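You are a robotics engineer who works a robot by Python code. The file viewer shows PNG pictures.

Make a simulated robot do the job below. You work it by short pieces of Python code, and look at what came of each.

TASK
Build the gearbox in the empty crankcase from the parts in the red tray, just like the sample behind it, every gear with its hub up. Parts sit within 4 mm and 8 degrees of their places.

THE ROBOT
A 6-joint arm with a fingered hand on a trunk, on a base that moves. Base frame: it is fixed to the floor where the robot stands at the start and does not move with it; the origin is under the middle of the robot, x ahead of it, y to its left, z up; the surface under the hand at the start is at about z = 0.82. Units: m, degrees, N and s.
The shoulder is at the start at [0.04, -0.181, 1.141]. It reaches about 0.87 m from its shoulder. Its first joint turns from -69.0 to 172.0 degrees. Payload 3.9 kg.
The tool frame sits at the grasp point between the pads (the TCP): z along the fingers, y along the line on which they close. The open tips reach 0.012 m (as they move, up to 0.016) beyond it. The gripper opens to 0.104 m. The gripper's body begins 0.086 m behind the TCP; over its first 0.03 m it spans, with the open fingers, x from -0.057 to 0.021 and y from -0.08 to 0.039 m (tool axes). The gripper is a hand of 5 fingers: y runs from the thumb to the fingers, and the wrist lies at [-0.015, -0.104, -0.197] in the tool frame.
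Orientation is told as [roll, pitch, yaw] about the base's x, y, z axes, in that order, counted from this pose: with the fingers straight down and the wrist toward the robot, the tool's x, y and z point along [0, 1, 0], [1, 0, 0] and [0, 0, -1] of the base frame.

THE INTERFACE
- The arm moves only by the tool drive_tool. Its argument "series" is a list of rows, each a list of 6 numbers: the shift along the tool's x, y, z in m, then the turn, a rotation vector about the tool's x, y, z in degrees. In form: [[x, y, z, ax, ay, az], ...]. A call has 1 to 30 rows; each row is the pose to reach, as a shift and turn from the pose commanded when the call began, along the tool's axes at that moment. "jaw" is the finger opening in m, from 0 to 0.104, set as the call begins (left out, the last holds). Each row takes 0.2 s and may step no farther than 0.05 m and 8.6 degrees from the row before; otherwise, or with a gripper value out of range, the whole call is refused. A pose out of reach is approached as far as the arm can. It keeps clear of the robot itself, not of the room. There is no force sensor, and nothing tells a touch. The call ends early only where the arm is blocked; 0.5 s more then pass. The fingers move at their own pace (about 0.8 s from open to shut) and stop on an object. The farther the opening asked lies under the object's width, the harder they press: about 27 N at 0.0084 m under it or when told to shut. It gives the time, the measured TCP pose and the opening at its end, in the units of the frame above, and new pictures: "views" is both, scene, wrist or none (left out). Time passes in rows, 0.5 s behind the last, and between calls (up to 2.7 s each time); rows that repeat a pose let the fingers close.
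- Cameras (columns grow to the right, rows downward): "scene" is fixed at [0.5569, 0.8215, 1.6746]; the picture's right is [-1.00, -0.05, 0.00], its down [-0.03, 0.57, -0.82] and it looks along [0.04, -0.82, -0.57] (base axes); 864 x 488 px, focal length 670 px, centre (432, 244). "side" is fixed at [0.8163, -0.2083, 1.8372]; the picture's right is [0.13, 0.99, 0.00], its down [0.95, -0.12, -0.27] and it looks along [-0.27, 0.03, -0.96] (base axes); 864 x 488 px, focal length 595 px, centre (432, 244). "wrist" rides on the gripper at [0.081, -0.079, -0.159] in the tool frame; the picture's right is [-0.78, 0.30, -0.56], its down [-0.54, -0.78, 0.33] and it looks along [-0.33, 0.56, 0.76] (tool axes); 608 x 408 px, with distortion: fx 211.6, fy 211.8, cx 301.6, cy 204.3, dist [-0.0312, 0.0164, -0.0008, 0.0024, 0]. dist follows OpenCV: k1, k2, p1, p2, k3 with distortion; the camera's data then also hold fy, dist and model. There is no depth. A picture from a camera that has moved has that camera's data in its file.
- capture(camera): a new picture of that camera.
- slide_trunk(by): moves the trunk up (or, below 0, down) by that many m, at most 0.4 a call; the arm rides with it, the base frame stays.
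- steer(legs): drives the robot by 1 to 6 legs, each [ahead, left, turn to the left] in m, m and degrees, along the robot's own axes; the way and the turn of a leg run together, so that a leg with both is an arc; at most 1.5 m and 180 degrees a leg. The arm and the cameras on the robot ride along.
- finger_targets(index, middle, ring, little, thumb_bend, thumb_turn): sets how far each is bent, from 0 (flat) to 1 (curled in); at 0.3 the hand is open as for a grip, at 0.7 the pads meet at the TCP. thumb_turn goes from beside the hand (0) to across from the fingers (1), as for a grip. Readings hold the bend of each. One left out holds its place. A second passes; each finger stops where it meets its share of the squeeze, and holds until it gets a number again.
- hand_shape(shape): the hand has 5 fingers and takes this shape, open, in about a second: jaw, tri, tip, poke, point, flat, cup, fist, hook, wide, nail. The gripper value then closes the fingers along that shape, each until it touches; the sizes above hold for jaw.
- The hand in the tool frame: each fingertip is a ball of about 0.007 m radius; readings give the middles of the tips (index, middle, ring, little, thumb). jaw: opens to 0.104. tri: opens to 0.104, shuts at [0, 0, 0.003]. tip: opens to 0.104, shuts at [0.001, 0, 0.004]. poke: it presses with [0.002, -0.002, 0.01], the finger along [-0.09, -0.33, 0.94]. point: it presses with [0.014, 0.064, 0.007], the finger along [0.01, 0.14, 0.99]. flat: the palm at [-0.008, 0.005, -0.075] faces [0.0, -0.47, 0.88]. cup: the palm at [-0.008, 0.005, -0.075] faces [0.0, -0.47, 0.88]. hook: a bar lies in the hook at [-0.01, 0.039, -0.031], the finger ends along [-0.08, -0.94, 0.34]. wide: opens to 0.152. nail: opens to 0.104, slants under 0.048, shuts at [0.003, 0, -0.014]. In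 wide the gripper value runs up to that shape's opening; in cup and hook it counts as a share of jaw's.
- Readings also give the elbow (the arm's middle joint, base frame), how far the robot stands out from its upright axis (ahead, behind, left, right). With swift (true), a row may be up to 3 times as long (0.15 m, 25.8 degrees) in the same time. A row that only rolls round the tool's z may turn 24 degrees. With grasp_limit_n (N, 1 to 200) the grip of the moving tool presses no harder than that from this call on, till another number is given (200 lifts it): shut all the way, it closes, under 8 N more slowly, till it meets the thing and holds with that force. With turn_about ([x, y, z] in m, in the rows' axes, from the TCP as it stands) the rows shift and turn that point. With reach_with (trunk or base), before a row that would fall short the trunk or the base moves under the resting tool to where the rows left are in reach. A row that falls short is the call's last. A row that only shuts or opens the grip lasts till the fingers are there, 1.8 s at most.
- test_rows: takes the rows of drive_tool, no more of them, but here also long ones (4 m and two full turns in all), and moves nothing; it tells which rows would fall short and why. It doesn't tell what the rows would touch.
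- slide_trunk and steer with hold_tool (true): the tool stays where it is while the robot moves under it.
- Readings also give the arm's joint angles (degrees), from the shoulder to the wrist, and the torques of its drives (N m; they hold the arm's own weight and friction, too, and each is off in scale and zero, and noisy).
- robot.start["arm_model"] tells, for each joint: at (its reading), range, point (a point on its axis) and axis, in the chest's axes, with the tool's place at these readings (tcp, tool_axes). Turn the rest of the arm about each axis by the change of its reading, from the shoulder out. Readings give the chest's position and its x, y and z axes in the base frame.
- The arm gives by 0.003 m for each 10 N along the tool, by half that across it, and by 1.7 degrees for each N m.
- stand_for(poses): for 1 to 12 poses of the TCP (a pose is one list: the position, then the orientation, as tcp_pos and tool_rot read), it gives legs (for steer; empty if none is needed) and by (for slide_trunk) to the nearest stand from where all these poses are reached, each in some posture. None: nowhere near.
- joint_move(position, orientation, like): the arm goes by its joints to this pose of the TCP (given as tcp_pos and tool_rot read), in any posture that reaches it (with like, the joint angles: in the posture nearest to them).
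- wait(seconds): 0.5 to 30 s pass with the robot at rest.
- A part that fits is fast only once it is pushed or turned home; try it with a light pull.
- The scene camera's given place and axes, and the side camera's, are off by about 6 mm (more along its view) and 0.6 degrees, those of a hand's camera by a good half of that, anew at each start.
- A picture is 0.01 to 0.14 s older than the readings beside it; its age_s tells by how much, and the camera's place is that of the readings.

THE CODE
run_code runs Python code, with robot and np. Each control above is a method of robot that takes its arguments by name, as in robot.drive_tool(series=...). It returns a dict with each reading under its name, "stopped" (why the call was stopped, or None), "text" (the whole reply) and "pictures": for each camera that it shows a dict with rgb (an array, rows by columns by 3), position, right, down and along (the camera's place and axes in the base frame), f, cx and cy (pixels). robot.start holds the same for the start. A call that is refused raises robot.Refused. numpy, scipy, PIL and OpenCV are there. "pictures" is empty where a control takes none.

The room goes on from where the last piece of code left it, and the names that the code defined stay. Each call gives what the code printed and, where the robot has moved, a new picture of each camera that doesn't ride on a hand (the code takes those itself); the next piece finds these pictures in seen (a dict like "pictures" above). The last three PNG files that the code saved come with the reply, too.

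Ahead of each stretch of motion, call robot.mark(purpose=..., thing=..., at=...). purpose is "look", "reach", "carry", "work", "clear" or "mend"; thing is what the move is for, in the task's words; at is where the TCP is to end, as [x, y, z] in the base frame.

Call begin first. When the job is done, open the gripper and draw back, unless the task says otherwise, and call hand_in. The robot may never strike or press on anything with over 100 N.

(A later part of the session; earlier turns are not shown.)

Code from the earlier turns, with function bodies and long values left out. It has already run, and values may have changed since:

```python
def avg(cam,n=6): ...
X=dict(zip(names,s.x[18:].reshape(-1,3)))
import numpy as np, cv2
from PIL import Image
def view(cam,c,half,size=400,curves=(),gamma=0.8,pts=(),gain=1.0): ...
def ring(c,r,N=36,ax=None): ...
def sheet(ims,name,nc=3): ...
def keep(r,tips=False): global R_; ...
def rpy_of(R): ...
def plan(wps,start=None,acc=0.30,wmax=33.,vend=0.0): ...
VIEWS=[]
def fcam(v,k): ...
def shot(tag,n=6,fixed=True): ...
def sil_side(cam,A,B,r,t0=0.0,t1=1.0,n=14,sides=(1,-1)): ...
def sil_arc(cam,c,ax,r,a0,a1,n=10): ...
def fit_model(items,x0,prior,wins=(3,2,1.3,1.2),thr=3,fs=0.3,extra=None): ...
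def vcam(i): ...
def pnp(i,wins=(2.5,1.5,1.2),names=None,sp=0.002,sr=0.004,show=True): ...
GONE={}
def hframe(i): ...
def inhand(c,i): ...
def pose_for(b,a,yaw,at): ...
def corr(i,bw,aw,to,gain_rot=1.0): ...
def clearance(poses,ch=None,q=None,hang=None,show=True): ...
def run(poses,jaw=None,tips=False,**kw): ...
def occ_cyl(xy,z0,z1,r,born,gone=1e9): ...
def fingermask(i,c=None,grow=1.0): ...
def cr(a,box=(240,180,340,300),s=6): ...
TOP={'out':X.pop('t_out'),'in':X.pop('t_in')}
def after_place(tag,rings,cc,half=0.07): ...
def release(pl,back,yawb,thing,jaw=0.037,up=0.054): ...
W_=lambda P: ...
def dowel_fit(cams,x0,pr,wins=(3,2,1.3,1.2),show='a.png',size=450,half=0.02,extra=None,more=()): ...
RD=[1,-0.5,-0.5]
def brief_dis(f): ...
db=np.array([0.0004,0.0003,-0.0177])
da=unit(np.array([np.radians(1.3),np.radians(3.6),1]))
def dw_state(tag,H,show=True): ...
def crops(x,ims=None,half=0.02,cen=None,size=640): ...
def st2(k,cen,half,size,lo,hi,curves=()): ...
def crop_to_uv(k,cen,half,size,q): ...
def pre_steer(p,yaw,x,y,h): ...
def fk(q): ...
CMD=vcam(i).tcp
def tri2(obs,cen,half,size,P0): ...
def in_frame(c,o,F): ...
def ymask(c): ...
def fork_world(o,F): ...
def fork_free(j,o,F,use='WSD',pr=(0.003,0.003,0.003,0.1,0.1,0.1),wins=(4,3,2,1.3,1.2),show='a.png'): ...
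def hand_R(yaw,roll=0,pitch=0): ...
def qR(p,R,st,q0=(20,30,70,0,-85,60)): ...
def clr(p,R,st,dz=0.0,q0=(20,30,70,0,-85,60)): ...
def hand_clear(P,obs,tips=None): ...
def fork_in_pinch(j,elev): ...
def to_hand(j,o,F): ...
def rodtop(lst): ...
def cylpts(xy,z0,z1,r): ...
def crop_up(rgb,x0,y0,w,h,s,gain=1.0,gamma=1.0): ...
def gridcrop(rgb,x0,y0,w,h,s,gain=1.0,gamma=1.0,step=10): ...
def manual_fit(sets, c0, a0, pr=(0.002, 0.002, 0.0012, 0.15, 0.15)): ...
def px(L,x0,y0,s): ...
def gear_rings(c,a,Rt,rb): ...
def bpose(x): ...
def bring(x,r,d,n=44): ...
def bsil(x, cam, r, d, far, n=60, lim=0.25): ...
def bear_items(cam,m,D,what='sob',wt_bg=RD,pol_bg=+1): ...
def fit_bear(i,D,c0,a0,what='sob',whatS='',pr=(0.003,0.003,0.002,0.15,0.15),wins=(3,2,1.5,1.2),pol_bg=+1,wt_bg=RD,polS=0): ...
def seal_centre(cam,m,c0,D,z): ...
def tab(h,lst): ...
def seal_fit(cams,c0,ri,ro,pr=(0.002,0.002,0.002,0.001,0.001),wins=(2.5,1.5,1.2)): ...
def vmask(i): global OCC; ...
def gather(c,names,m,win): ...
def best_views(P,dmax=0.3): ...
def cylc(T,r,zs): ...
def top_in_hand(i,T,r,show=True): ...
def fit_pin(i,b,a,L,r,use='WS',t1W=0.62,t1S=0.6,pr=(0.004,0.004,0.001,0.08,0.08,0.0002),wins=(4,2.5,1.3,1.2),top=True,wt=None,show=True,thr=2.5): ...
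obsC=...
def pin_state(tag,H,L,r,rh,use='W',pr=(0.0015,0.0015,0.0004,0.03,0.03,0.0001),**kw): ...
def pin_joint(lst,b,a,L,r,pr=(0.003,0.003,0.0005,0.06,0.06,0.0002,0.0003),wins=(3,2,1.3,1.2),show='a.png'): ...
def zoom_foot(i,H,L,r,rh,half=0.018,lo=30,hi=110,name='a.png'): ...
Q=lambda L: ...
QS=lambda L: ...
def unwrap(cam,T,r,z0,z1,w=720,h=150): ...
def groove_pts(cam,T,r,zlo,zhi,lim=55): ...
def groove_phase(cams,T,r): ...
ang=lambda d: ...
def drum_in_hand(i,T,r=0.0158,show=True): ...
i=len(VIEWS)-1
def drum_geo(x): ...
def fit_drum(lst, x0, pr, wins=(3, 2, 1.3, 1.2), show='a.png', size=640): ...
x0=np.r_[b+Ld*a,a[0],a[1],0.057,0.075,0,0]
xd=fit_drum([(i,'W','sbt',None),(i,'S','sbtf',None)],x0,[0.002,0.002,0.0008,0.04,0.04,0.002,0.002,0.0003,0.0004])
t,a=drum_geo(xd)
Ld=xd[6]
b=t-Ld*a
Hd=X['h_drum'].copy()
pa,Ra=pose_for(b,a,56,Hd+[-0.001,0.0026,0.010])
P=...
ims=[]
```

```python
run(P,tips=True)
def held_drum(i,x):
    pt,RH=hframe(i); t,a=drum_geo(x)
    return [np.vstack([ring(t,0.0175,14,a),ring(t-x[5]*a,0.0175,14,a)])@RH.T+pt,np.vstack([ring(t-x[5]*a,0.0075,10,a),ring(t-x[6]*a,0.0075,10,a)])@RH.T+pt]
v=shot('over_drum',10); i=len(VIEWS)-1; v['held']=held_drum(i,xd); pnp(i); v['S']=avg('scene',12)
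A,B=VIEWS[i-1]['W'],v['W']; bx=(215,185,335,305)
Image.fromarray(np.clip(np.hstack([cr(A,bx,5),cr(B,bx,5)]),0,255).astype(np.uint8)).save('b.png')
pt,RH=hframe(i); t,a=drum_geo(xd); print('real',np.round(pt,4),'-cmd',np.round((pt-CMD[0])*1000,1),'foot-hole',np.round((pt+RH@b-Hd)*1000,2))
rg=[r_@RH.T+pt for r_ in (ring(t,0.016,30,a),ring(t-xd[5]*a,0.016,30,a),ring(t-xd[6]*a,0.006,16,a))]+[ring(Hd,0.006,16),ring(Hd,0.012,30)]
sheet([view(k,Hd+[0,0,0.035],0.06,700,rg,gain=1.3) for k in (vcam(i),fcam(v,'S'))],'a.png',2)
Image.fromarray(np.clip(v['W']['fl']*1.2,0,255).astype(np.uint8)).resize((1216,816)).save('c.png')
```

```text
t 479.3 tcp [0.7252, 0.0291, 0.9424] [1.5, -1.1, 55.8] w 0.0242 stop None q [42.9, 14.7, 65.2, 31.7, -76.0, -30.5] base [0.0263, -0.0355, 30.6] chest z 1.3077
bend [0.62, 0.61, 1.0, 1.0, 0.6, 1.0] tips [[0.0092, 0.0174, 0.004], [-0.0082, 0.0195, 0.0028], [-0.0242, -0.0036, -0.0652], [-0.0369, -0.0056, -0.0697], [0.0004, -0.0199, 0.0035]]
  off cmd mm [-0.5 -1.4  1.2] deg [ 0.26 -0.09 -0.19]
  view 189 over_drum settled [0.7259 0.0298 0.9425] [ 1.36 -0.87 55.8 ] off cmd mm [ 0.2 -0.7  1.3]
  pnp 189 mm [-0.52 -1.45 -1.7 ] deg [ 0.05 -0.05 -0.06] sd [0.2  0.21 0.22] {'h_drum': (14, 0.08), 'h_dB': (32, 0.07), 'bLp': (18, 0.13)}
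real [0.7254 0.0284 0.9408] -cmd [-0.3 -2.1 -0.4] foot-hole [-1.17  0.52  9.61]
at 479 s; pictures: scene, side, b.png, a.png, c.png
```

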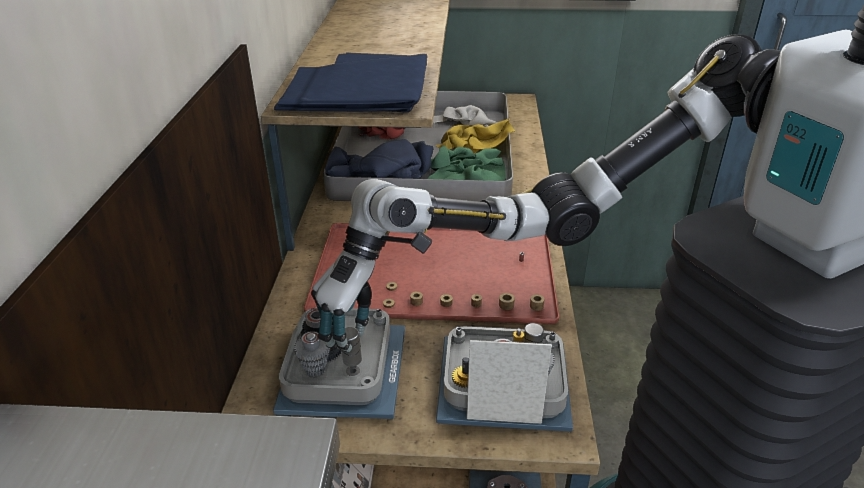

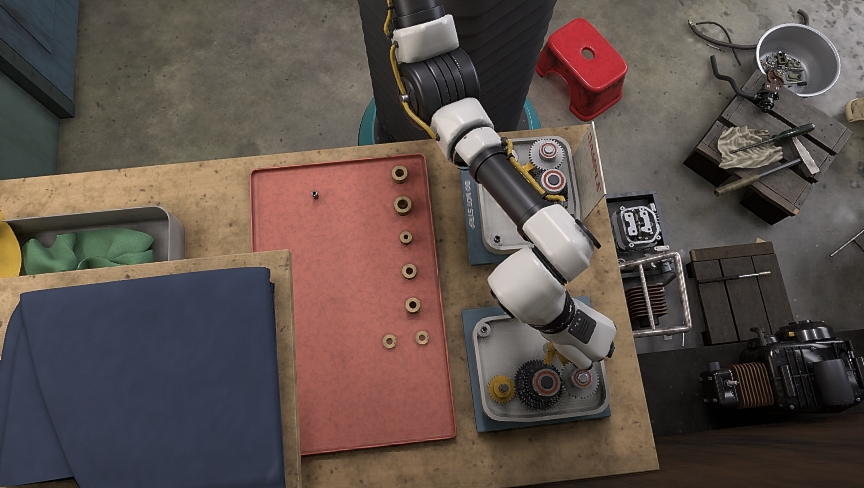

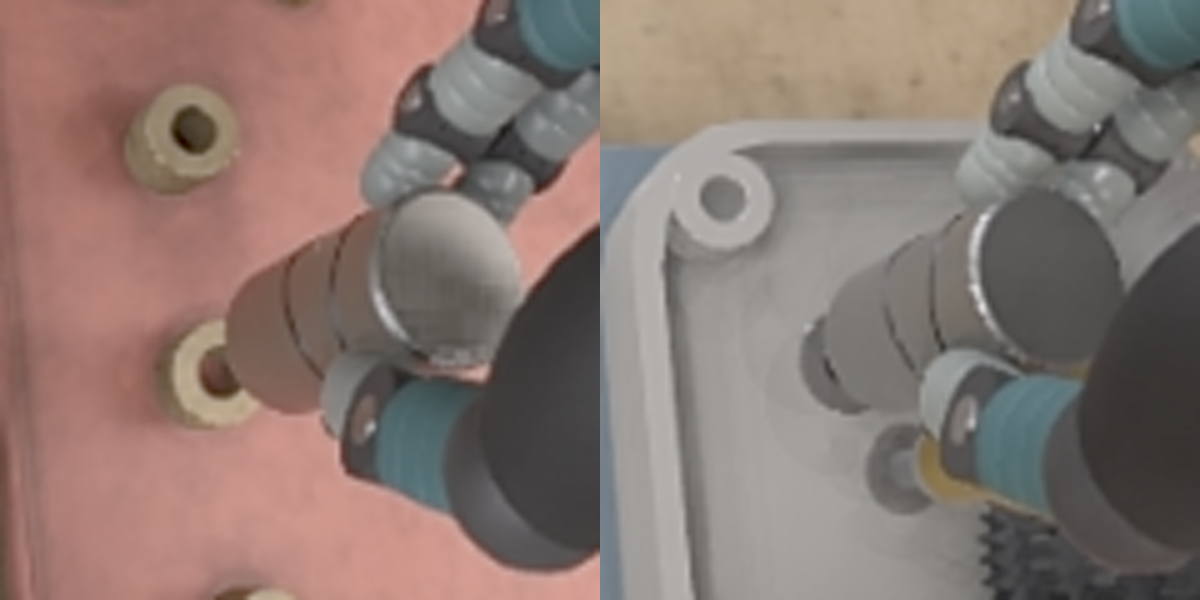

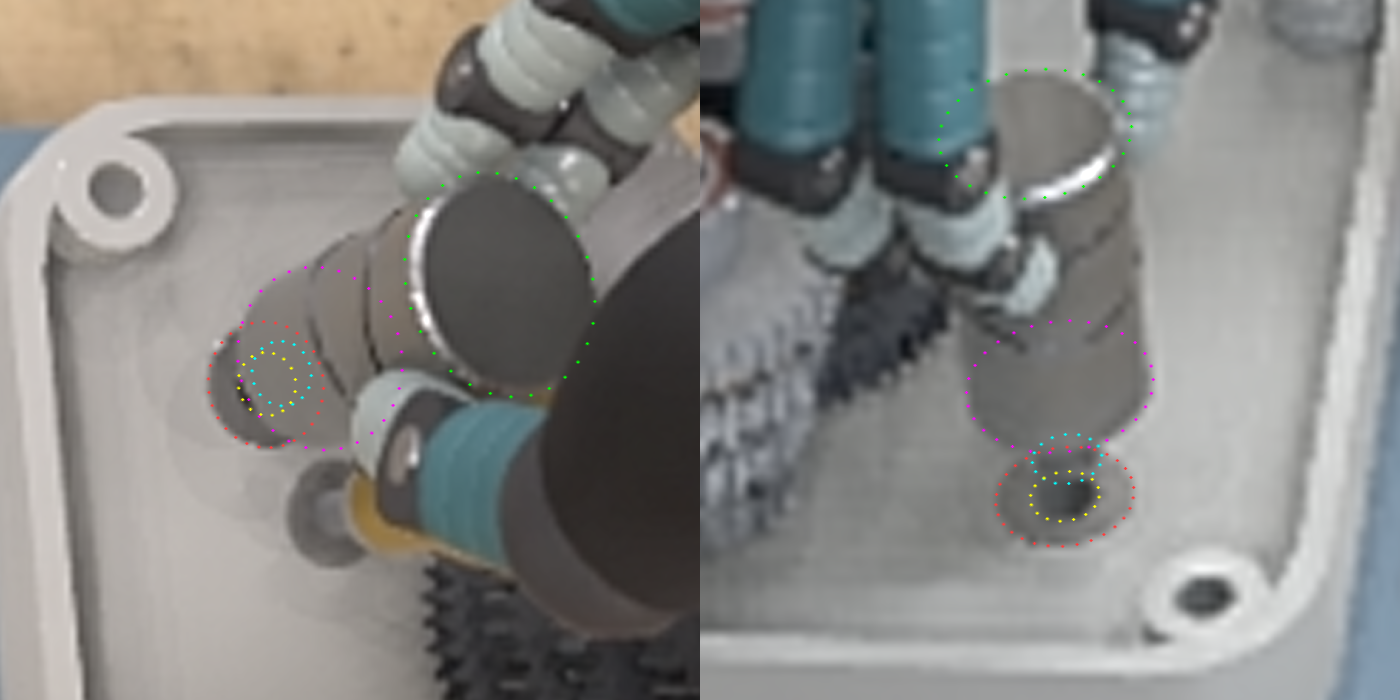

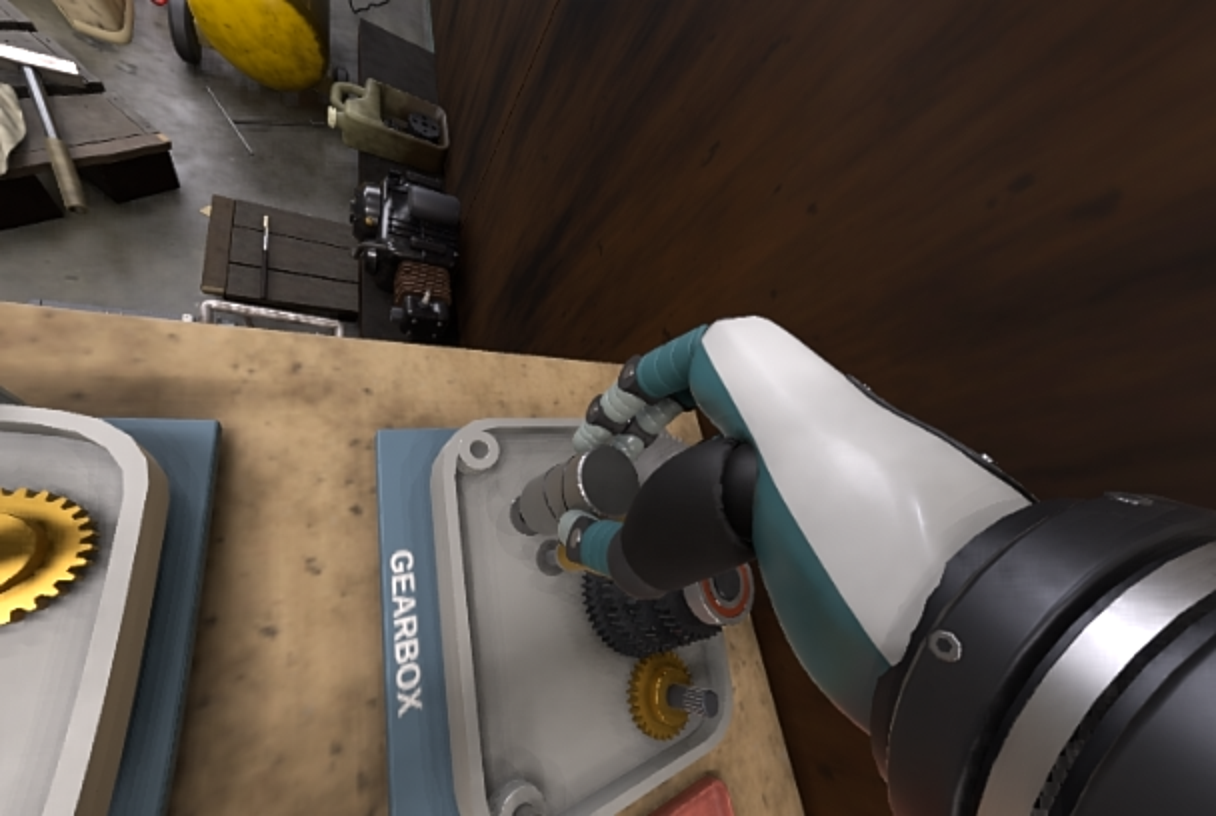

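```python
def drum_report(i,x):
    pt,RH=hframe(i); t,a=drum_geo(x); f=pt+RH@(t-x[6]*a)
    print('   foot-hole',np.round((f-Hd)*1000,2),'axis',np.round(np.degrees(RH@a)[:2],2),'real-cmd',np.round((pt-CMD[0])*1000,1),'torq',R_['joint torques']); return f,RH@a
x1=fit_drum([(i,'W','sbt',None),(i,'S','sbt',None)],xd,[0.0015,0.0015,0.0008,0.03,0.03,0.0005,0.0003,0.0002,0.0003],wins=(2.5,1.5,1.2,1.1))
drum_report(i,x1)
def hole_scene(i):
    cs=fcam(VIEWS[i],'S')
    it=[(cs,None,lambda x,c: sil_arc(c,np.array([x[0],x[1],Hd[2]]),[0,0,1.],x[2],-115,115,24),+1,None,0.3)]
    x,sd,st,E=fit_model(it,[Hd[0],Hd[1],0.012],[0.002,0.002,0.0003],wins=(1.5,1.2),thr=2); print('   hole in scene',np.round((x[:2]-Hd[:2])*1000,2),round(x[2],4),st)
hole_scene(i); hole_scene(185)
```

```text
top [ 1.55 -0.5   9.25] tilt [1.62 1.48] L [58.31 75.59 -0.03 -0.16] foot [ -0.58  -2.46 -66.28] sd [0.26 0.22 0.27] [0.33 0.3 ] [(16, 0.4), (14, 0.21), (14, 0.45), (27, 0.35), (16, 0.25), (4, 0.4)]
   foot-hole [-0.96  0.35  9.23] axis [0.26 0.64] real-cmd [-0.3 -2.1 -0.4] torq [21.02, 4.45, -0.65, 8.42, -0.4, 0.82, 0.09]
   hole in scene [-0.09  0.15] 0.012 [(24, 0.12)]
   hole in scene [-0.09  0.18] 0.012 [(24, 0.1)]
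at 479 s; pictures: a.png
```

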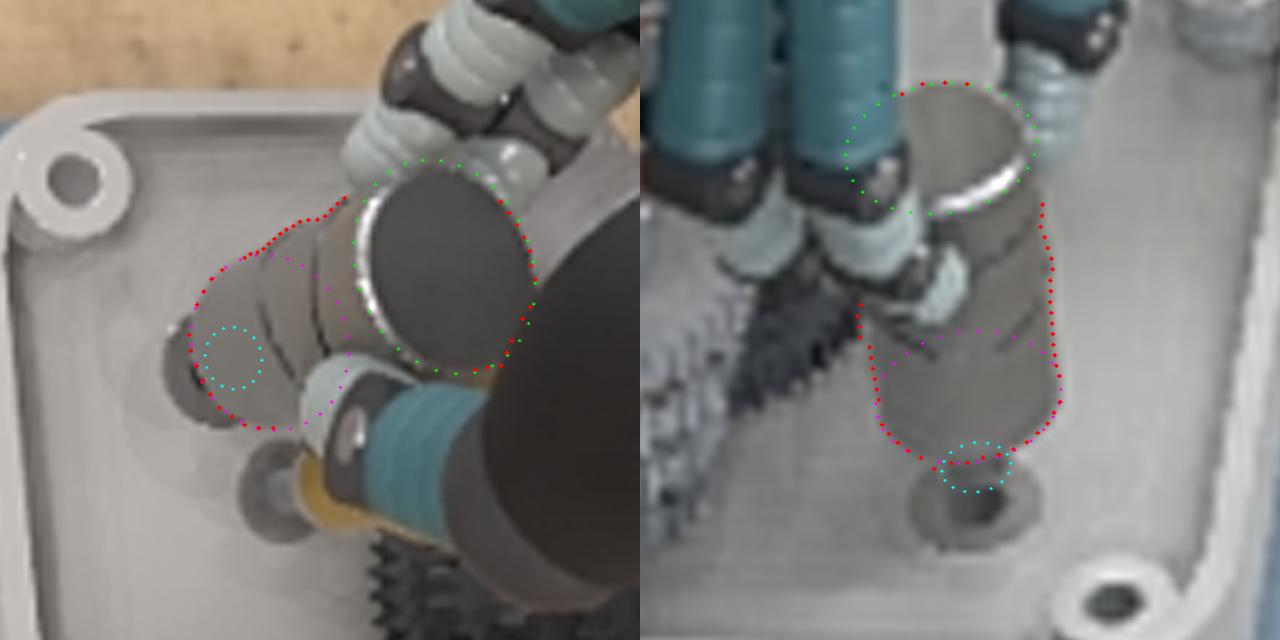

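```python
xd=x1
f,aw=drum_report(i,xd)
pc,Rc=corr(i,f,aw,np.array([f[0]+0.0008,f[1]-0.0005,Hd[2]+0.0022]),0.7); print(pc-CMD[0])
run(plan([(pc+[0,0,0.003],Rc,0.03,0.002),(pc,Rc,0.02)]))
def drum_state(tag,fit=True):
    global xd
    v=shot(tag,10); i=len(VIEWS)-1; v['held']=held_drum(i,xd); pnp(i); v['S']=avg('scene',12)
    A,B=VIEWS[i-1]['W'],v['W']; bx=(215,185,335,305)
    Image.fromarray(np.clip(np.hstack([cr(A,bx,5),cr(B,bx,5),128+3*(cr(B,bx,5)-cr(A,bx,5))]),0,255).astype(np.uint8)).save('b.png')
    drum_report(i,xd)
    if fit:
        x=fit_drum([(i,'W','sbt',None),(i,'S','sbt',None)],xd,[0.001,0.001,0.0006,0.02,0.02,0.0002,0.0001,0.0001,0.0002],wins=(2,1.5,1.2,1.1)); drum_report(i,x); return i,x
    return i,xd
i,x1=drum_state('near_drum')
```

```text
foot-hole [-0.96  0.35  9.23] axis [0.26 0.64] real-cmd [-0.3 -2.1 -0.4] torq [21.02, 4.45, -0.65, 8.42, -0.4, 0.82, 0.09]
[ 0.0006 -0.001  -0.007 ]
t 480.1 tcp [0.7254, 0.0271, 0.9368] [1.8, -1.4, 55.8] w 0.0242 stop None q [42.6, 14.9, 64.5, 32.6, -75.1, -31.0] base [0.0263, -0.0355, 30.6] chest z 1.3077
  off cmd mm [-0.9 -2.4  2.6] deg [ 0.23  0.18 -0.18]
  view 190 near_drum settled [0.7243 0.0278 0.9336] [ 1.7  -1.31 55.79] off cmd mm [-2.  -1.7 -0.6]
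  pnp 190 mm [ 1.29 -0.26  1.79] deg [-0.   -0.02 -0.02] sd [0.21 0.2  0.23] {'h_drum': (12, 0.05), 'h_dB': (32, 0.07), 'bLp': (11, 0.08)}
   foot-hole [-0.82  0.06  3.79] axis [0.32 0.14] real-cmd [-0.7 -2.   1.2] torq [20.38, 4.45, -0.59, 7.98, -0.32, 0.95, 0.03]
  top [ 1.65 -0.64  9.15] tilt [1.94 1.39] L [58.36 75.59  0.01 -0.22] foot [ -0.91  -2.48 -66.37] sd [0.24 0.19 0.2 ] [0.31 0.27] [(16, 0.41), (13, 0.39), (14, 0.58), (28, 0.29), (16, 0.14), (5, 0.42)]
   foot-hole [-0.99 -0.21  3.69] axis [0.58 0.35] real-cmd [-0.7 -2.   1.2] torq [20.38, 4.45, -0.59, 7.98, -0.32, 0.95, 0.03]
at 480 s; pictures: scene, side, b.png, a.png
```

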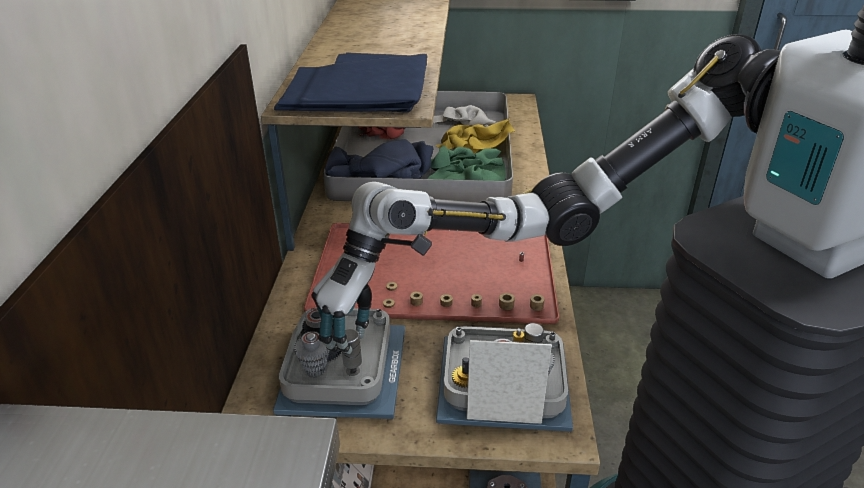

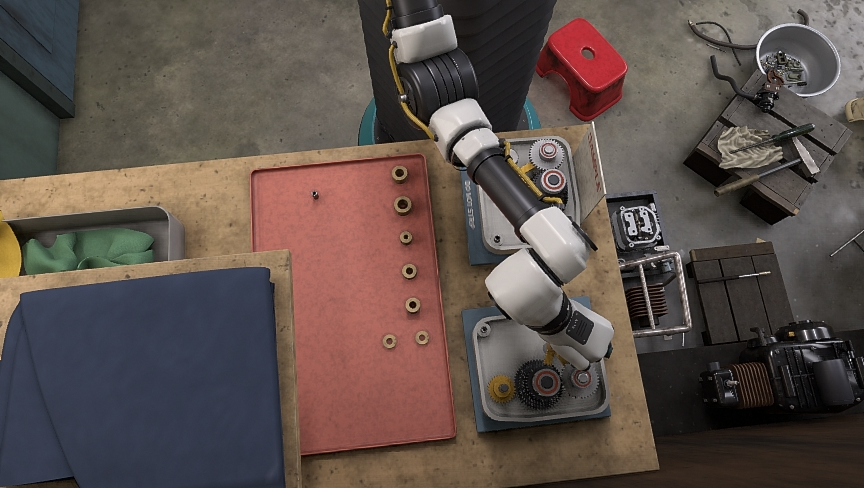

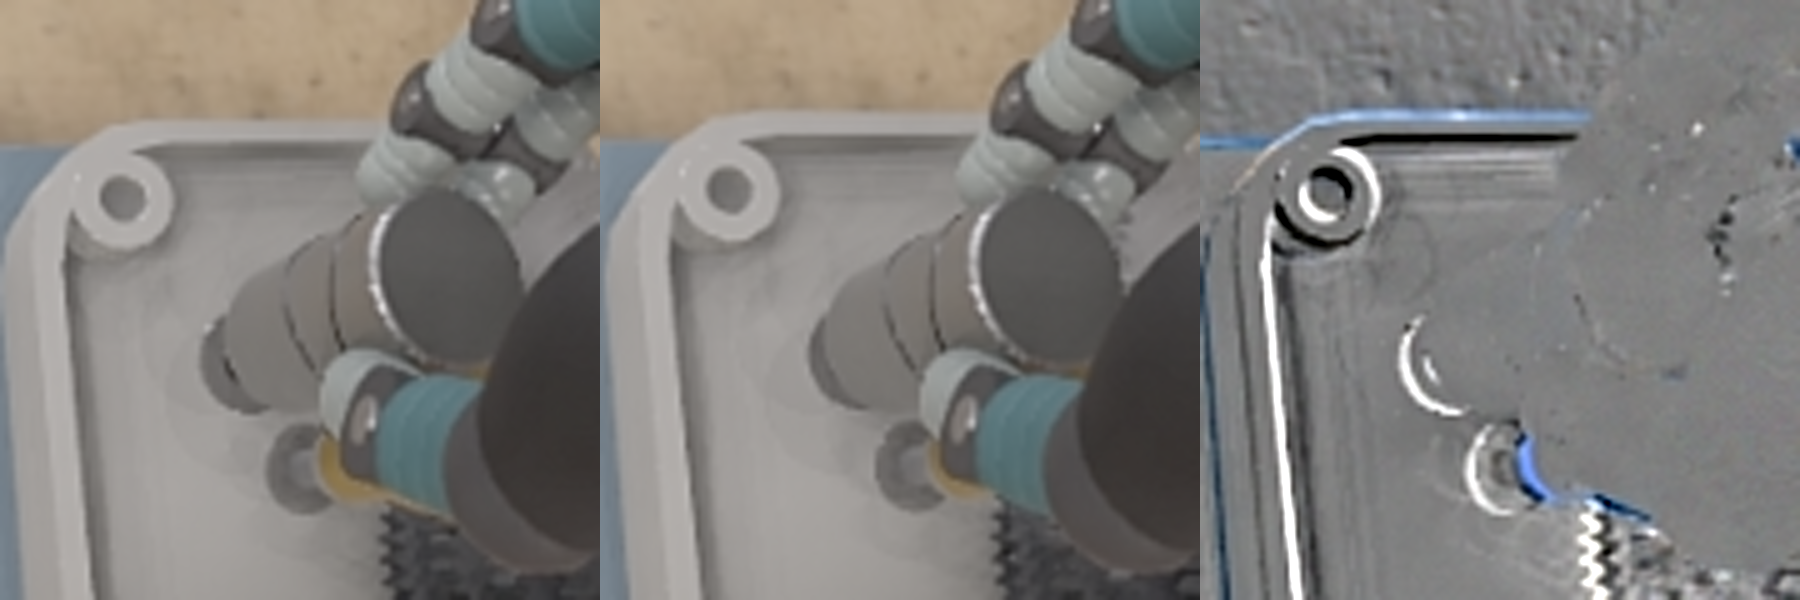

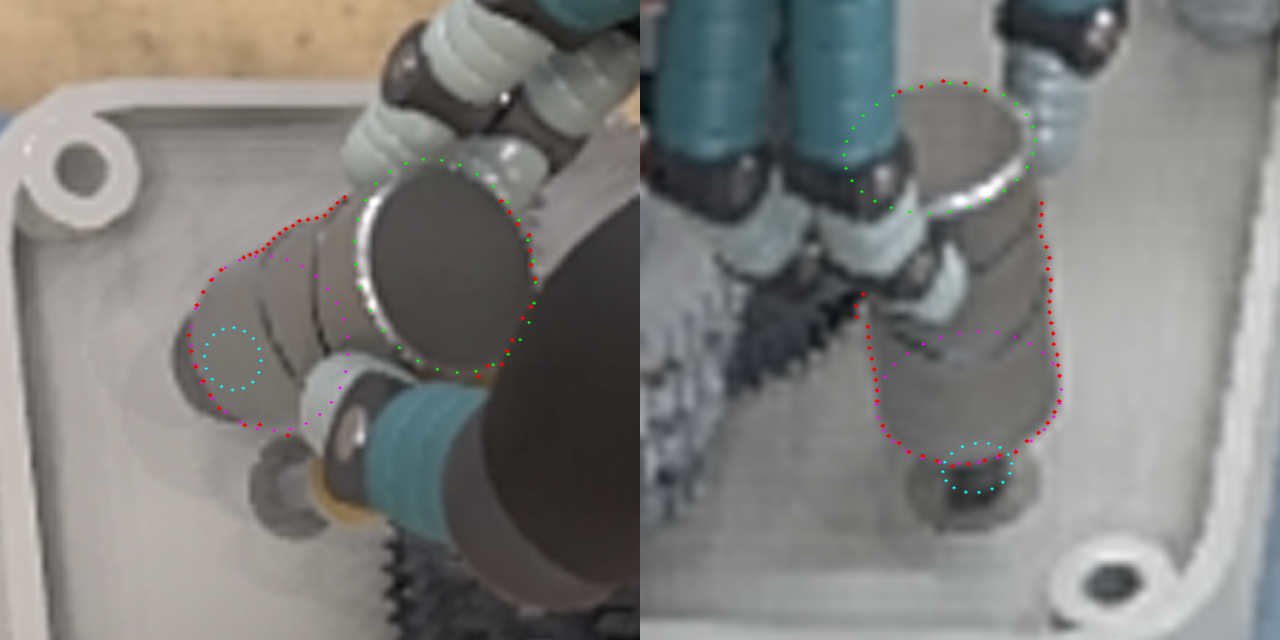

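```python
p,R=CMD
run([(p+[0.0008,0,-z],R) for z in (0.001,0.003,0.005,0.007)])
i,x1=drum_state('enter_drum')
```

```text
t 481.3 tcp [0.7269, 0.0257, 0.9278] [1.8, -1.3, 55.8] w 0.0245 stop None q [42.6, 14.8, 62.9, 32.7, -73.7, -31.8] base [0.0263, -0.0355, 30.6] chest z 1.3077
  off cmd mm [-0.2 -3.8  0.6] deg [ 0.14  0.23 -0.18]
  view 191 enter_drum settled [0.7263 0.0295 0.9268] [ 1.76 -1.29 55.77] off cmd mm [-0.8 -0.  -0.4]
  pnp 191 mm [ 0.28 -2.32  0.08] deg [-0.02 -0.01  0.01] sd [0.61 0.53 1.55] {'h_dB': (32, 0.08)}
   foot-hole [ 0.1  -0.29 -4.74] axis [0.41 0.13] real-cmd [-0.5 -2.3 -0.3] torq [21.41, 3.58, -0.71, 8.15, -0.49, 0.9, 0.02]
  top [ 1.39 -0.66  8.98] tilt [1.9  1.38] L [58.38 75.59  0.1  -0.22] foot [ -1.11  -2.47 -66.54] sd [0.24 0.2  0.2 ] [0.31 0.27] [(16, 0.44), (14, 0.56), (16, 0.59), (28, 0.2), (14, 0.17), (3, 0.25)]
   foot-hole [-0.19 -0.72 -5.01] axis [0.65 0.3 ] real-cmd [-0.5 -2.3 -0.3] torq [21.41, 3.58, -0.71, 8.15, -0.49, 0.9, 0.02]
at 481 s; pictures: scene, side, b.png, a.png
```

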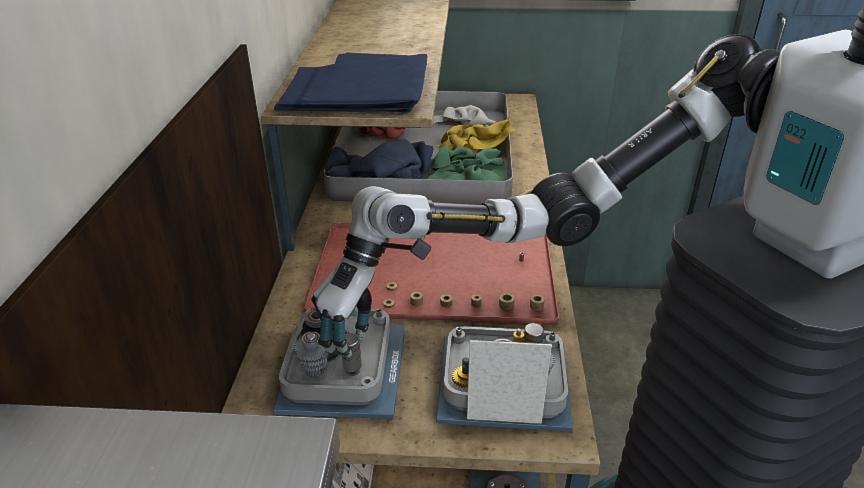

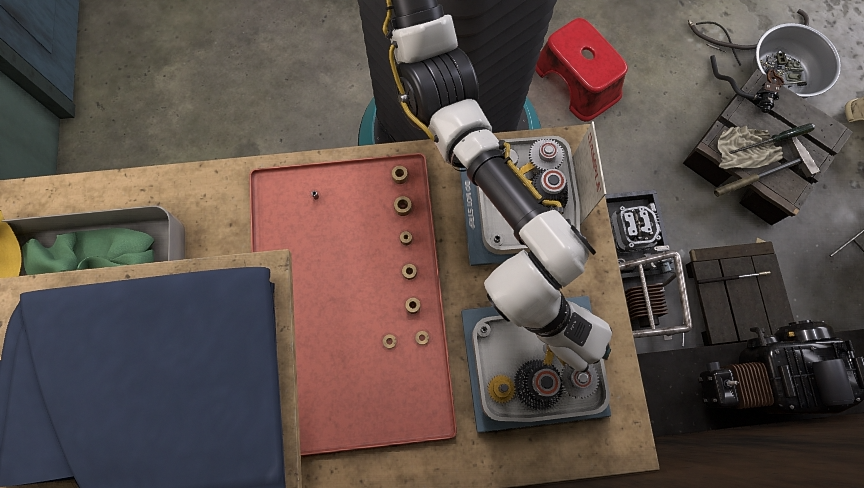

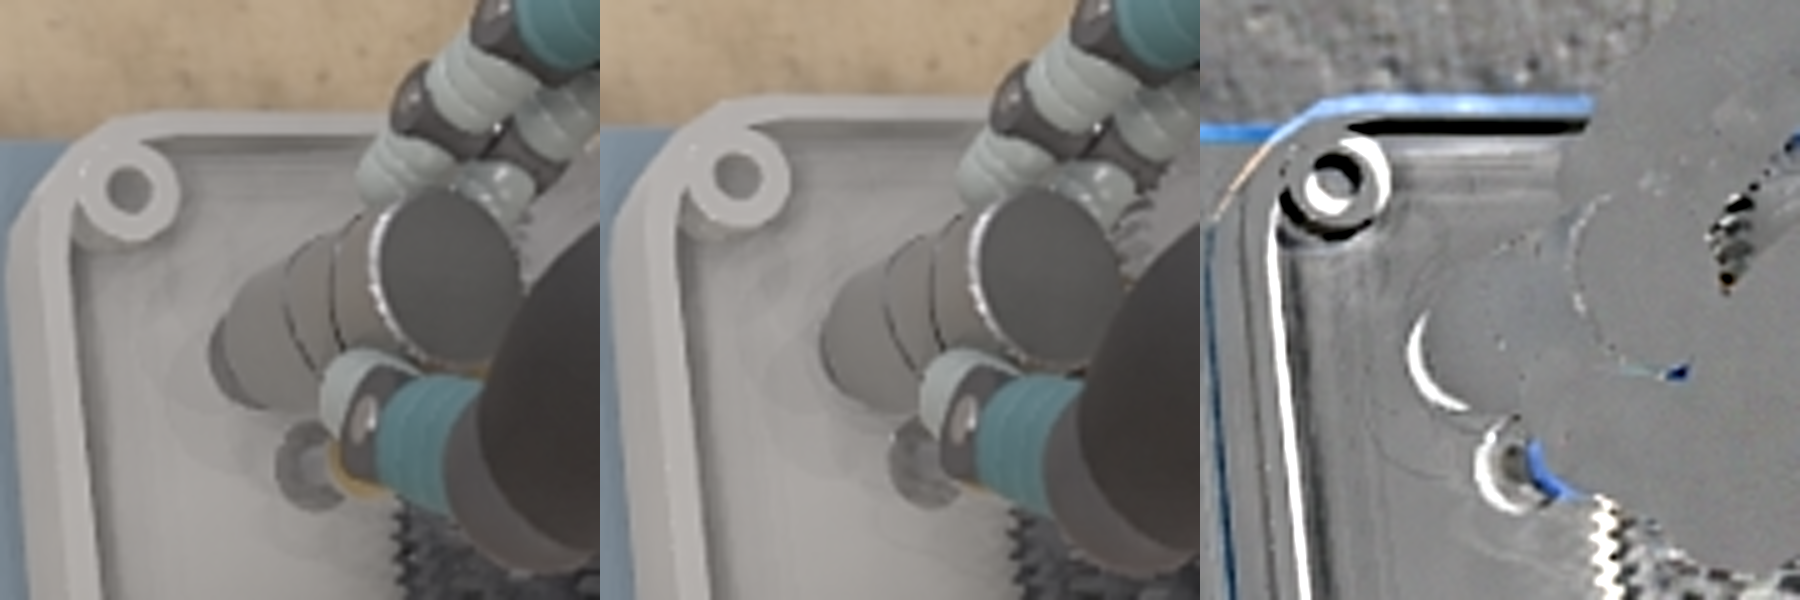

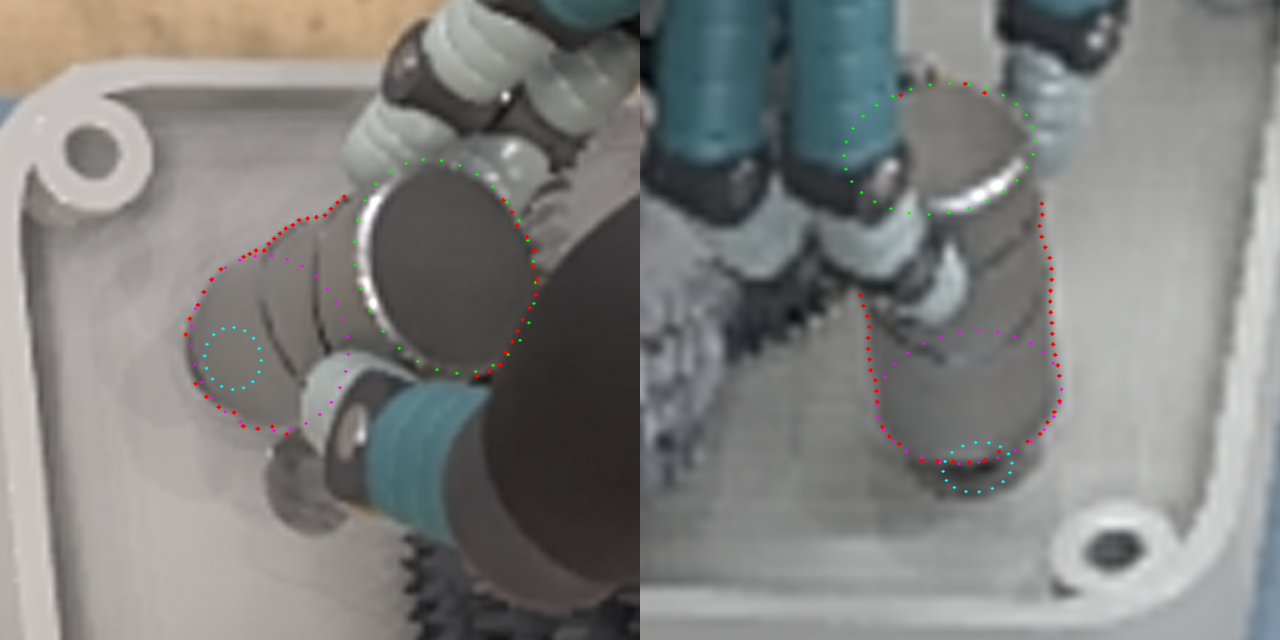

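```python
p,R=CMD
run(plan([(np.array([p[0],p[1]+0.0002,0.9143]),R,0.03)]))
i,_=drum_state('home_drum',fit=False)
back=np.array([0.70,-0.01,0.97])
release(None,back,36,'selector drum',jaw=0.044,up=0.034)
GONE['h_drum']=len(VIEWS)
occ_cyl(Hd[:2],0.865,0.925,0.0165,len(VIEWS))
Td=np.array([Hd[0],Hd[1],0.925])
i=after_place('placed_drum',[ring(Td,0.016,30),ring(Hd,0.016,30)],Hd+[0,0,0.03],half=0.055)
```

```text
t 482.2 tcp [0.7251, 0.0287, 0.9172] [1.6, -1.4, 55.8] w 0.0245 stop None q [42.5, 14.5, 61.0, 32.6, -71.8, -32.9] base [0.0263, -0.0355, 30.6] chest z 1.3077
  off cmd mm [-2.  -1.   2.9] deg [ 0.11  0.01 -0.19]
  view 192 home_drum settled [0.7263 0.0298 0.9153] [ 1.58 -1.43 55.85] off cmd mm [-0.8  0.1  1. ]
  pnp 192 mm [ 0.72 -1.78 -0.13] deg [-0.02 -0.    0.01] sd [0.6  0.52 1.49] {'h_dB': (32, 0.07)}
   foot-hole [  0.8    0.56 -16.4 ] axis [0.18 0.12] real-cmd [-0.  -1.7  0.9] torq [19.78, 3.04, -0.64, 7.76, -0.43, 1.06, -0.01]
t 485.0 tcp [0.7, -0.011, 0.9704] [-0.1, -0.6, 36.4] w 0.044 stop None q [32.6, 15.4, 85.8, 19.0, -80.9, -6.3] base [0.0263, -0.0355, 30.6] chest z 1.3085
bend [0.53, 0.53, 0.95, 0.96, 0.53, 1.0] tips [[0.0079, 0.0297, 0.004], [-0.0088, 0.0286, 0.0038], [-0.025, -0.0074, -0.0547], [-0.0356, -0.0083, -0.0613], [-0.0001, -0.0298, 0.003]]
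  off cmd mm [ 0.  -1.   0.4] deg [ 0.27 -0.54  0.4 ]
  view 193 placed_drum settled [ 0.7002 -0.011   0.9697] [-0.05 -0.42 36.23] off cmd mm [ 0.2 -1.  -0.3]
  pnp 193 mm [-0.6   0.22 -0.1 ] deg [ 0.06 -0.01  0.02] sd [0.49 0.5  0.58] {'h_dB': (32, 0.1), 'ringB': (32, 0.15)}
at 485 s; pictures: scene, side, b.png, a.png
```

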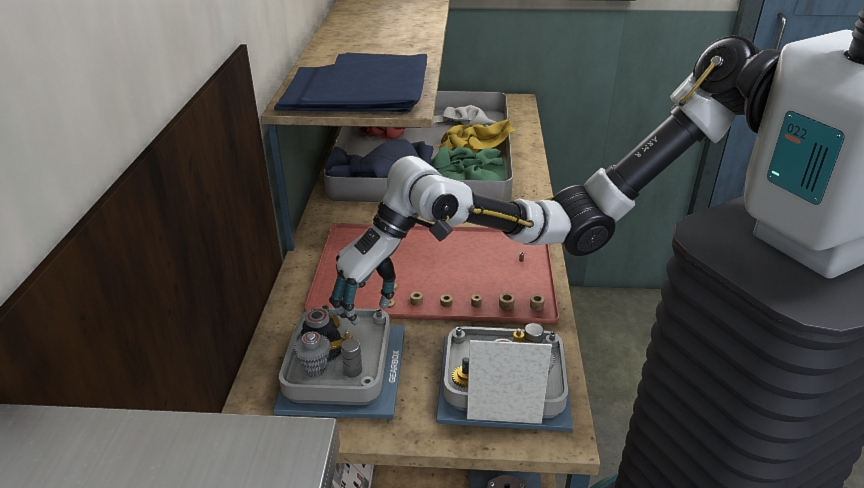

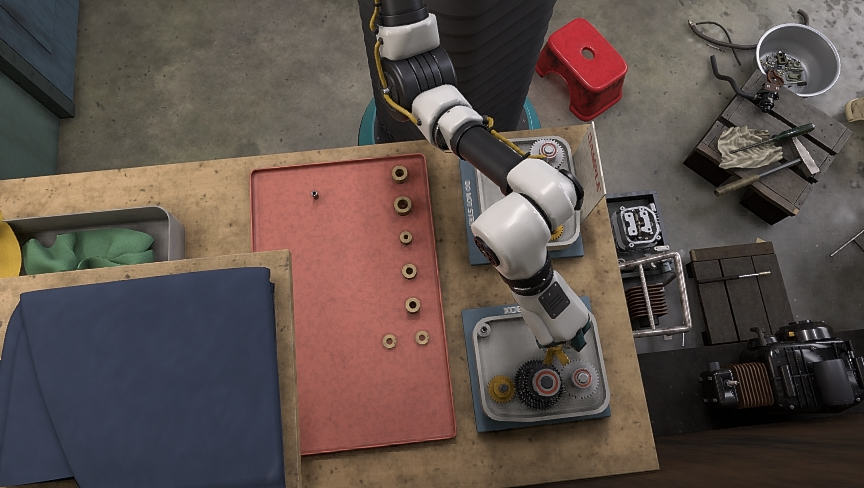

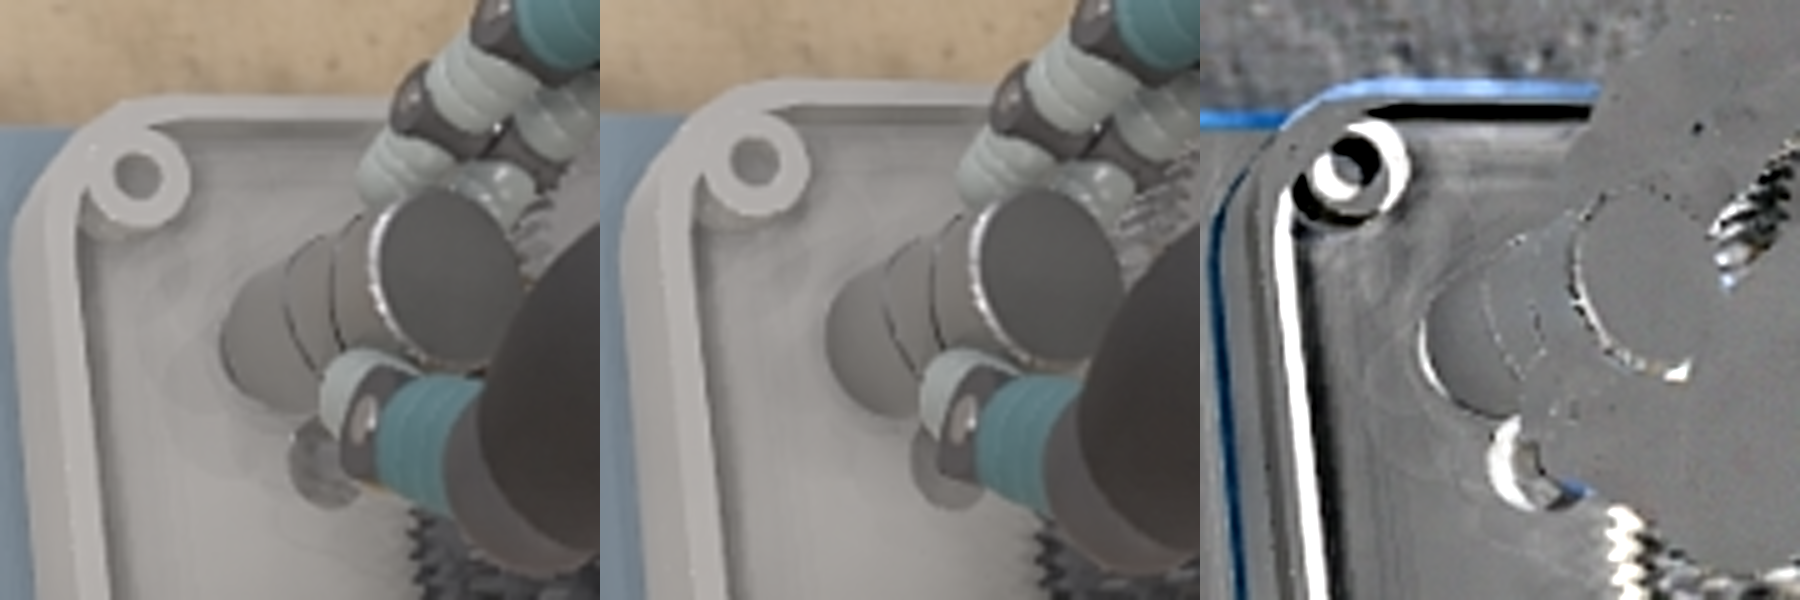

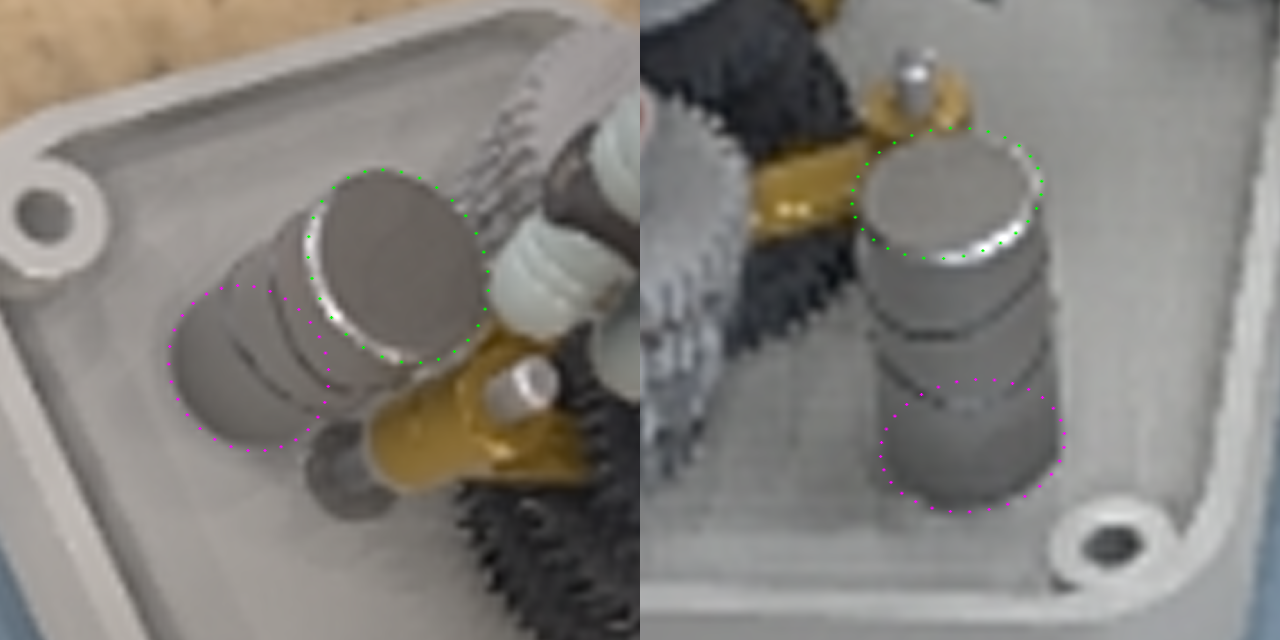

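```python
brief_dis(dowel_fit); brief_dis(dw_state); print(db,da,X['dw1'],X['dw2'])
st_=(0.0263,-0.0355,30.6)
for yw in (55,65,75): print(yw,[clr(np.array([0.6977,0.0643,z]),hand_R(yw),st_,q0=(38,10,65,10,-66,-30)) for z in (0.892,0.93)])
for yw in (-72,-80,-88): print(yw,[clr(np.array([0.416,-0.356,z]),hand_R(yw),st_,q0=(-30,45,115,10,-100,130)) for z in (0.841,0.858,0.868)])
print([(j,v['tag'],np.round(hframe(j)[0],4).tolist(),np.round(np.array(v['tips'])[[0,4]]*1000,1).tolist()) for j,v in enumerate(VIEWS) if 86<=j<=96])
```

```text
## dowel_fit (cams, x0, pr, wins=(3, 2, 1.3, 1.2), show='a.png', size=450, half=0.02, extra=None, more=())
blist:0 =>it; blist:0 =>ns; cams get_iter for_iter unpack_sequence =>c, m; =>sg, kw; it dowel_items + NULL c, m sg btuple:3 bmap:0 kw dict_merge call_function_ex += =>it, ns; .append len + NULL it C1 C1 ; jump_backward end_for ; fit_model + NULL it, x0 pr, wins 2.0 extra ('wins', 'thr', 'extra') C6 unpack_sequence =>x; =>sd; =>st; =>E; print + NULL '  top' np .round x None 3 binary_slice 4 C2 'tilt' np .round np .degrees x 3 5 binary_slice C1 2 C2 'dr,dL,db' np .round x 5 None binary_slice 1000 * 2 C2 'sd' np .round sd None 3 binary_slice 1000 * 2 C2 np .round np .degrees sd 3 5 binary_slice C1 2 C2 np .round sd 5 None binary_slice 1000 * 2 C2 C10 ; show to_bool pop_jump_if_false sheet + NULL zip + NULL cams 0 blist:1 ns + ns C3 get_iter c a b swap blist:0 swap get_iter for_iter unpack_sequence =>c; =>a; =>b; view + NULL c 0 [] x None 3 binary_slice blist:0 (0, 0, 0.01) list_extend - half, size dowel_curves + NULL x, c 0 [] C2 list + NULL more C1 + 1.3 np .vstack E a b binary_slice C1 ('gain', 'pts') C7 list_append jump_backward end_for ; swap =>b; =>a; =>c; show min + NULL 4 len + NULL cams C1 C2 C3 ; x return_value swap ; swap =>b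; =>a; =>c; reraise
## dw_state (tag, H, show=True)
shot + NULL tag 10 C2 =>v; len + NULL VIEWS C1 1 - =>i; avg + NULL 'scene' 12 C2 v 'S' =>; hframe + NULL i C1 unpack_sequence =>pt, RH; np .vstack ring + NULL pt, RH db @ + 0.007 12 C3 ring + NULL pt, RH db 0.02 da * + @ + 0.007 12 C3 blist:2 C1 blist:1 v 'held' =>; pnp + NULL i, show ('show',) C2 ; hframe + NULL i C1 unpack_sequence =>pt, RH; print + NULL '  real' np .round pt 4 C2 '-cmd' np .round pt CMD 0 [] - 1000 * 1 C2 'bottom-hole' np .round pt, RH db @ + H - 1000 * 2 C2 'axis' np .round np .degrees RH da @ C1 None 2 binary_slice 1 C2 'torq' R_ 'joint torques' [] C10 ; RH da @ =>a; np .r_ pt, RH db 0.02 da * + @ + a 0 [] a 1 [] -0.0002 -0.0008 0.0003 btuple:6 [] =>x; sheet + NULL vcam + NULL i C1 fcam + NULL v 'S' C2 btuple:2 get_iter k swap blist:0 swap get_iter for_iter =>k; view + NULL k, H blist:0 (0, 0, 0.008) list_extend + 0.024 640 dowel_curves + NULL x, k C2 ring + NULL H 0.005 20 C3 blist:1 + 1.15 ('gain',) C6 list_append jump_backward end_for ; swap =>k; 'a.png' 2 C3 ; i return_value swap ; swap =>k; reraise
[ 0.0004  0.0003 -0.0177] [0.0226 0.0627 0.9978] [ 0.4147 -0.3569  0.8408] [ 0.8281 -0.2771  0.8424]
55 [([39, 8, 63, 25, -70, -30], {}), ([40, 9, 69, 24, -75, -27], {})]
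65 [([42, 10, 58, 31, -72, -41], {}), ([43, 11, 64, 31, -78, -38], {})]
75 [([47, 11, 51, 37, -75, -53], {}), ([47, 12, 58, 36, -81, -49], {})]
-72 [([-40, 47, 122, 6, -97, 129], {}), ([-45, 55, 126, 12, -97, 136], {}), ([-53, 69, 129, 20, -92, 150], {})]
-80 [([-36, 45, 121, 8, -102, 132], {}), ([-40, 52, 124, 14, -103, 138], {}), ([-43, 58, 127, 19, -102, 144], {})]
-88 [([-33, 43, 119, 11, -107, 137], {}), ([-35, 49, 123, 17, -108, 142], {}), ([-38, 55, 125, 22, -107, 147], {})]
[(86, 'pre_dw2', [0.8254, -0.2733, 0.8841], [[1.2, 57.9, 2.8], [0.6, -58.9, 3.1]]), (87, 'at_dw2', [0.8304, -0.2795, 0.8399], [[1.6, 15.2, 4.4], [-0.1, -16.5, 3.0]]), (88, 'grip_dw2', [0.8295, -0.28, 0.8402], [[1.0, 7.2, 4.4], [0.4, -8.7, 1.5]]), (89, 'lift_dw2', [0.8299, -0.2802, 0.8707], [[1.0, 7.2, 4.4], [0.4, -8.7, 1.5]]), (90, 'over_dA', [0.6981, -0.0999, 0.9041], [[1.0, 7.2, 4.4], [0.8, -8.8, 2.6]]), (91, 'near_dA', [0.6937, -0.1026, 0.899], [[1.4, 7.4, 4.3], [-0.7, -9.6, 3.5]]), (92, 'near_dA2', [0.6951, -0.1008, 0.8986], [[1.4, 7.4, 4.3], [-0.5, -9.9, 3.0]]), (93, 'in_dA', [0.6946, -0.101, 0.891], [[1.4, 7.4, 4.3], [-0.6, -8.9, 2.0]]), (94, 'in_dA2', [0.6951, -0.1013, 0.8907], [[0.5, 5.4, 3.7], [0.0, -8.1, 2.1]]), (95, 'rel_dA', [0.6947, -0.1013, 0.8893], [[-0.2, 15.8, 3.5], [-0.2, -18.3, 3.1]]), (96, 'after_steer', [0.623, -0.3263, 0.9359], [[0.0, 55.7, 2.7], [-0.5, -59.2, 1.9]])]
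at 485 s; pictures: none, as the robot has not moved
```

```python
bv=best_views(np.array([0.416,-0.356,0.835]),0.26); print(bv)
js=[j for j,d,uv,el in bv][:5]
x0=np.r_[0.416,-0.356,0.8425,0,0,-0.0002,-0.0008,0.0003]
cams=[(vcam(j),fingermask(j),0.3,dict(pol=1,wt=RD,bottom=False,t1=0.9)) for j in js]
xw=dowel_fit(cams,x0,[0.002,0.002,0.001,1e-4,1e-4,0.0002,0.0001,0.0001],size=400)
for n,xy in (('in',(0.3949,-0.2029)),('out',(0.4547,-0.204)),('rod',(0.5146,-0.2052)),('drum',(0.5747,-0.2063)),('kick',(0.6345,-0.2079))):
    print(n,[(j,el) for j,d,uv,el in best_views(np.array([*xy,0.8427]),0.3) if j>100])
```

```text
[(113, 0.202, [269, 297], 64), (115, 0.181, [282, 301], 61), (116, 0.206, [269, 299], 64), (159, 0.223, [345, 337], 45), (160, 0.208, [367, 343], 40), (161, 0.221, [347, 339], 45)]
  top [ 0.4142 -0.3579  0.8401] tilt [-0.  0.] dr,dL,db [-0.13 -0.8   0.4 ] sd [0.13 0.09 0.21] [0.01 0.01] [0.03 0.1  0.05]
in []
out [(186, 57), (188, 58)]
rod [(166, 52), (167, 48), (168, 48), (169, 53), (187, 60), (188, 64)]
drum [(112, 77), (144, 84), (145, 85), (146, 86), (169, 60), (175, 81), (176, 80), (177, 81), (188, 65)]
kick [(105, 79), (106, 78), (107, 80), (112, 79), (124, 78), (125, 75), (127, 49), (130, 49), (131, 49), (144, 72), (145, 69), (146, 71), (175, 67), (176, 64), (177, 67), (186, 60), (187, 56), (188, 61)]
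at 485 s; pictures: a.png
```

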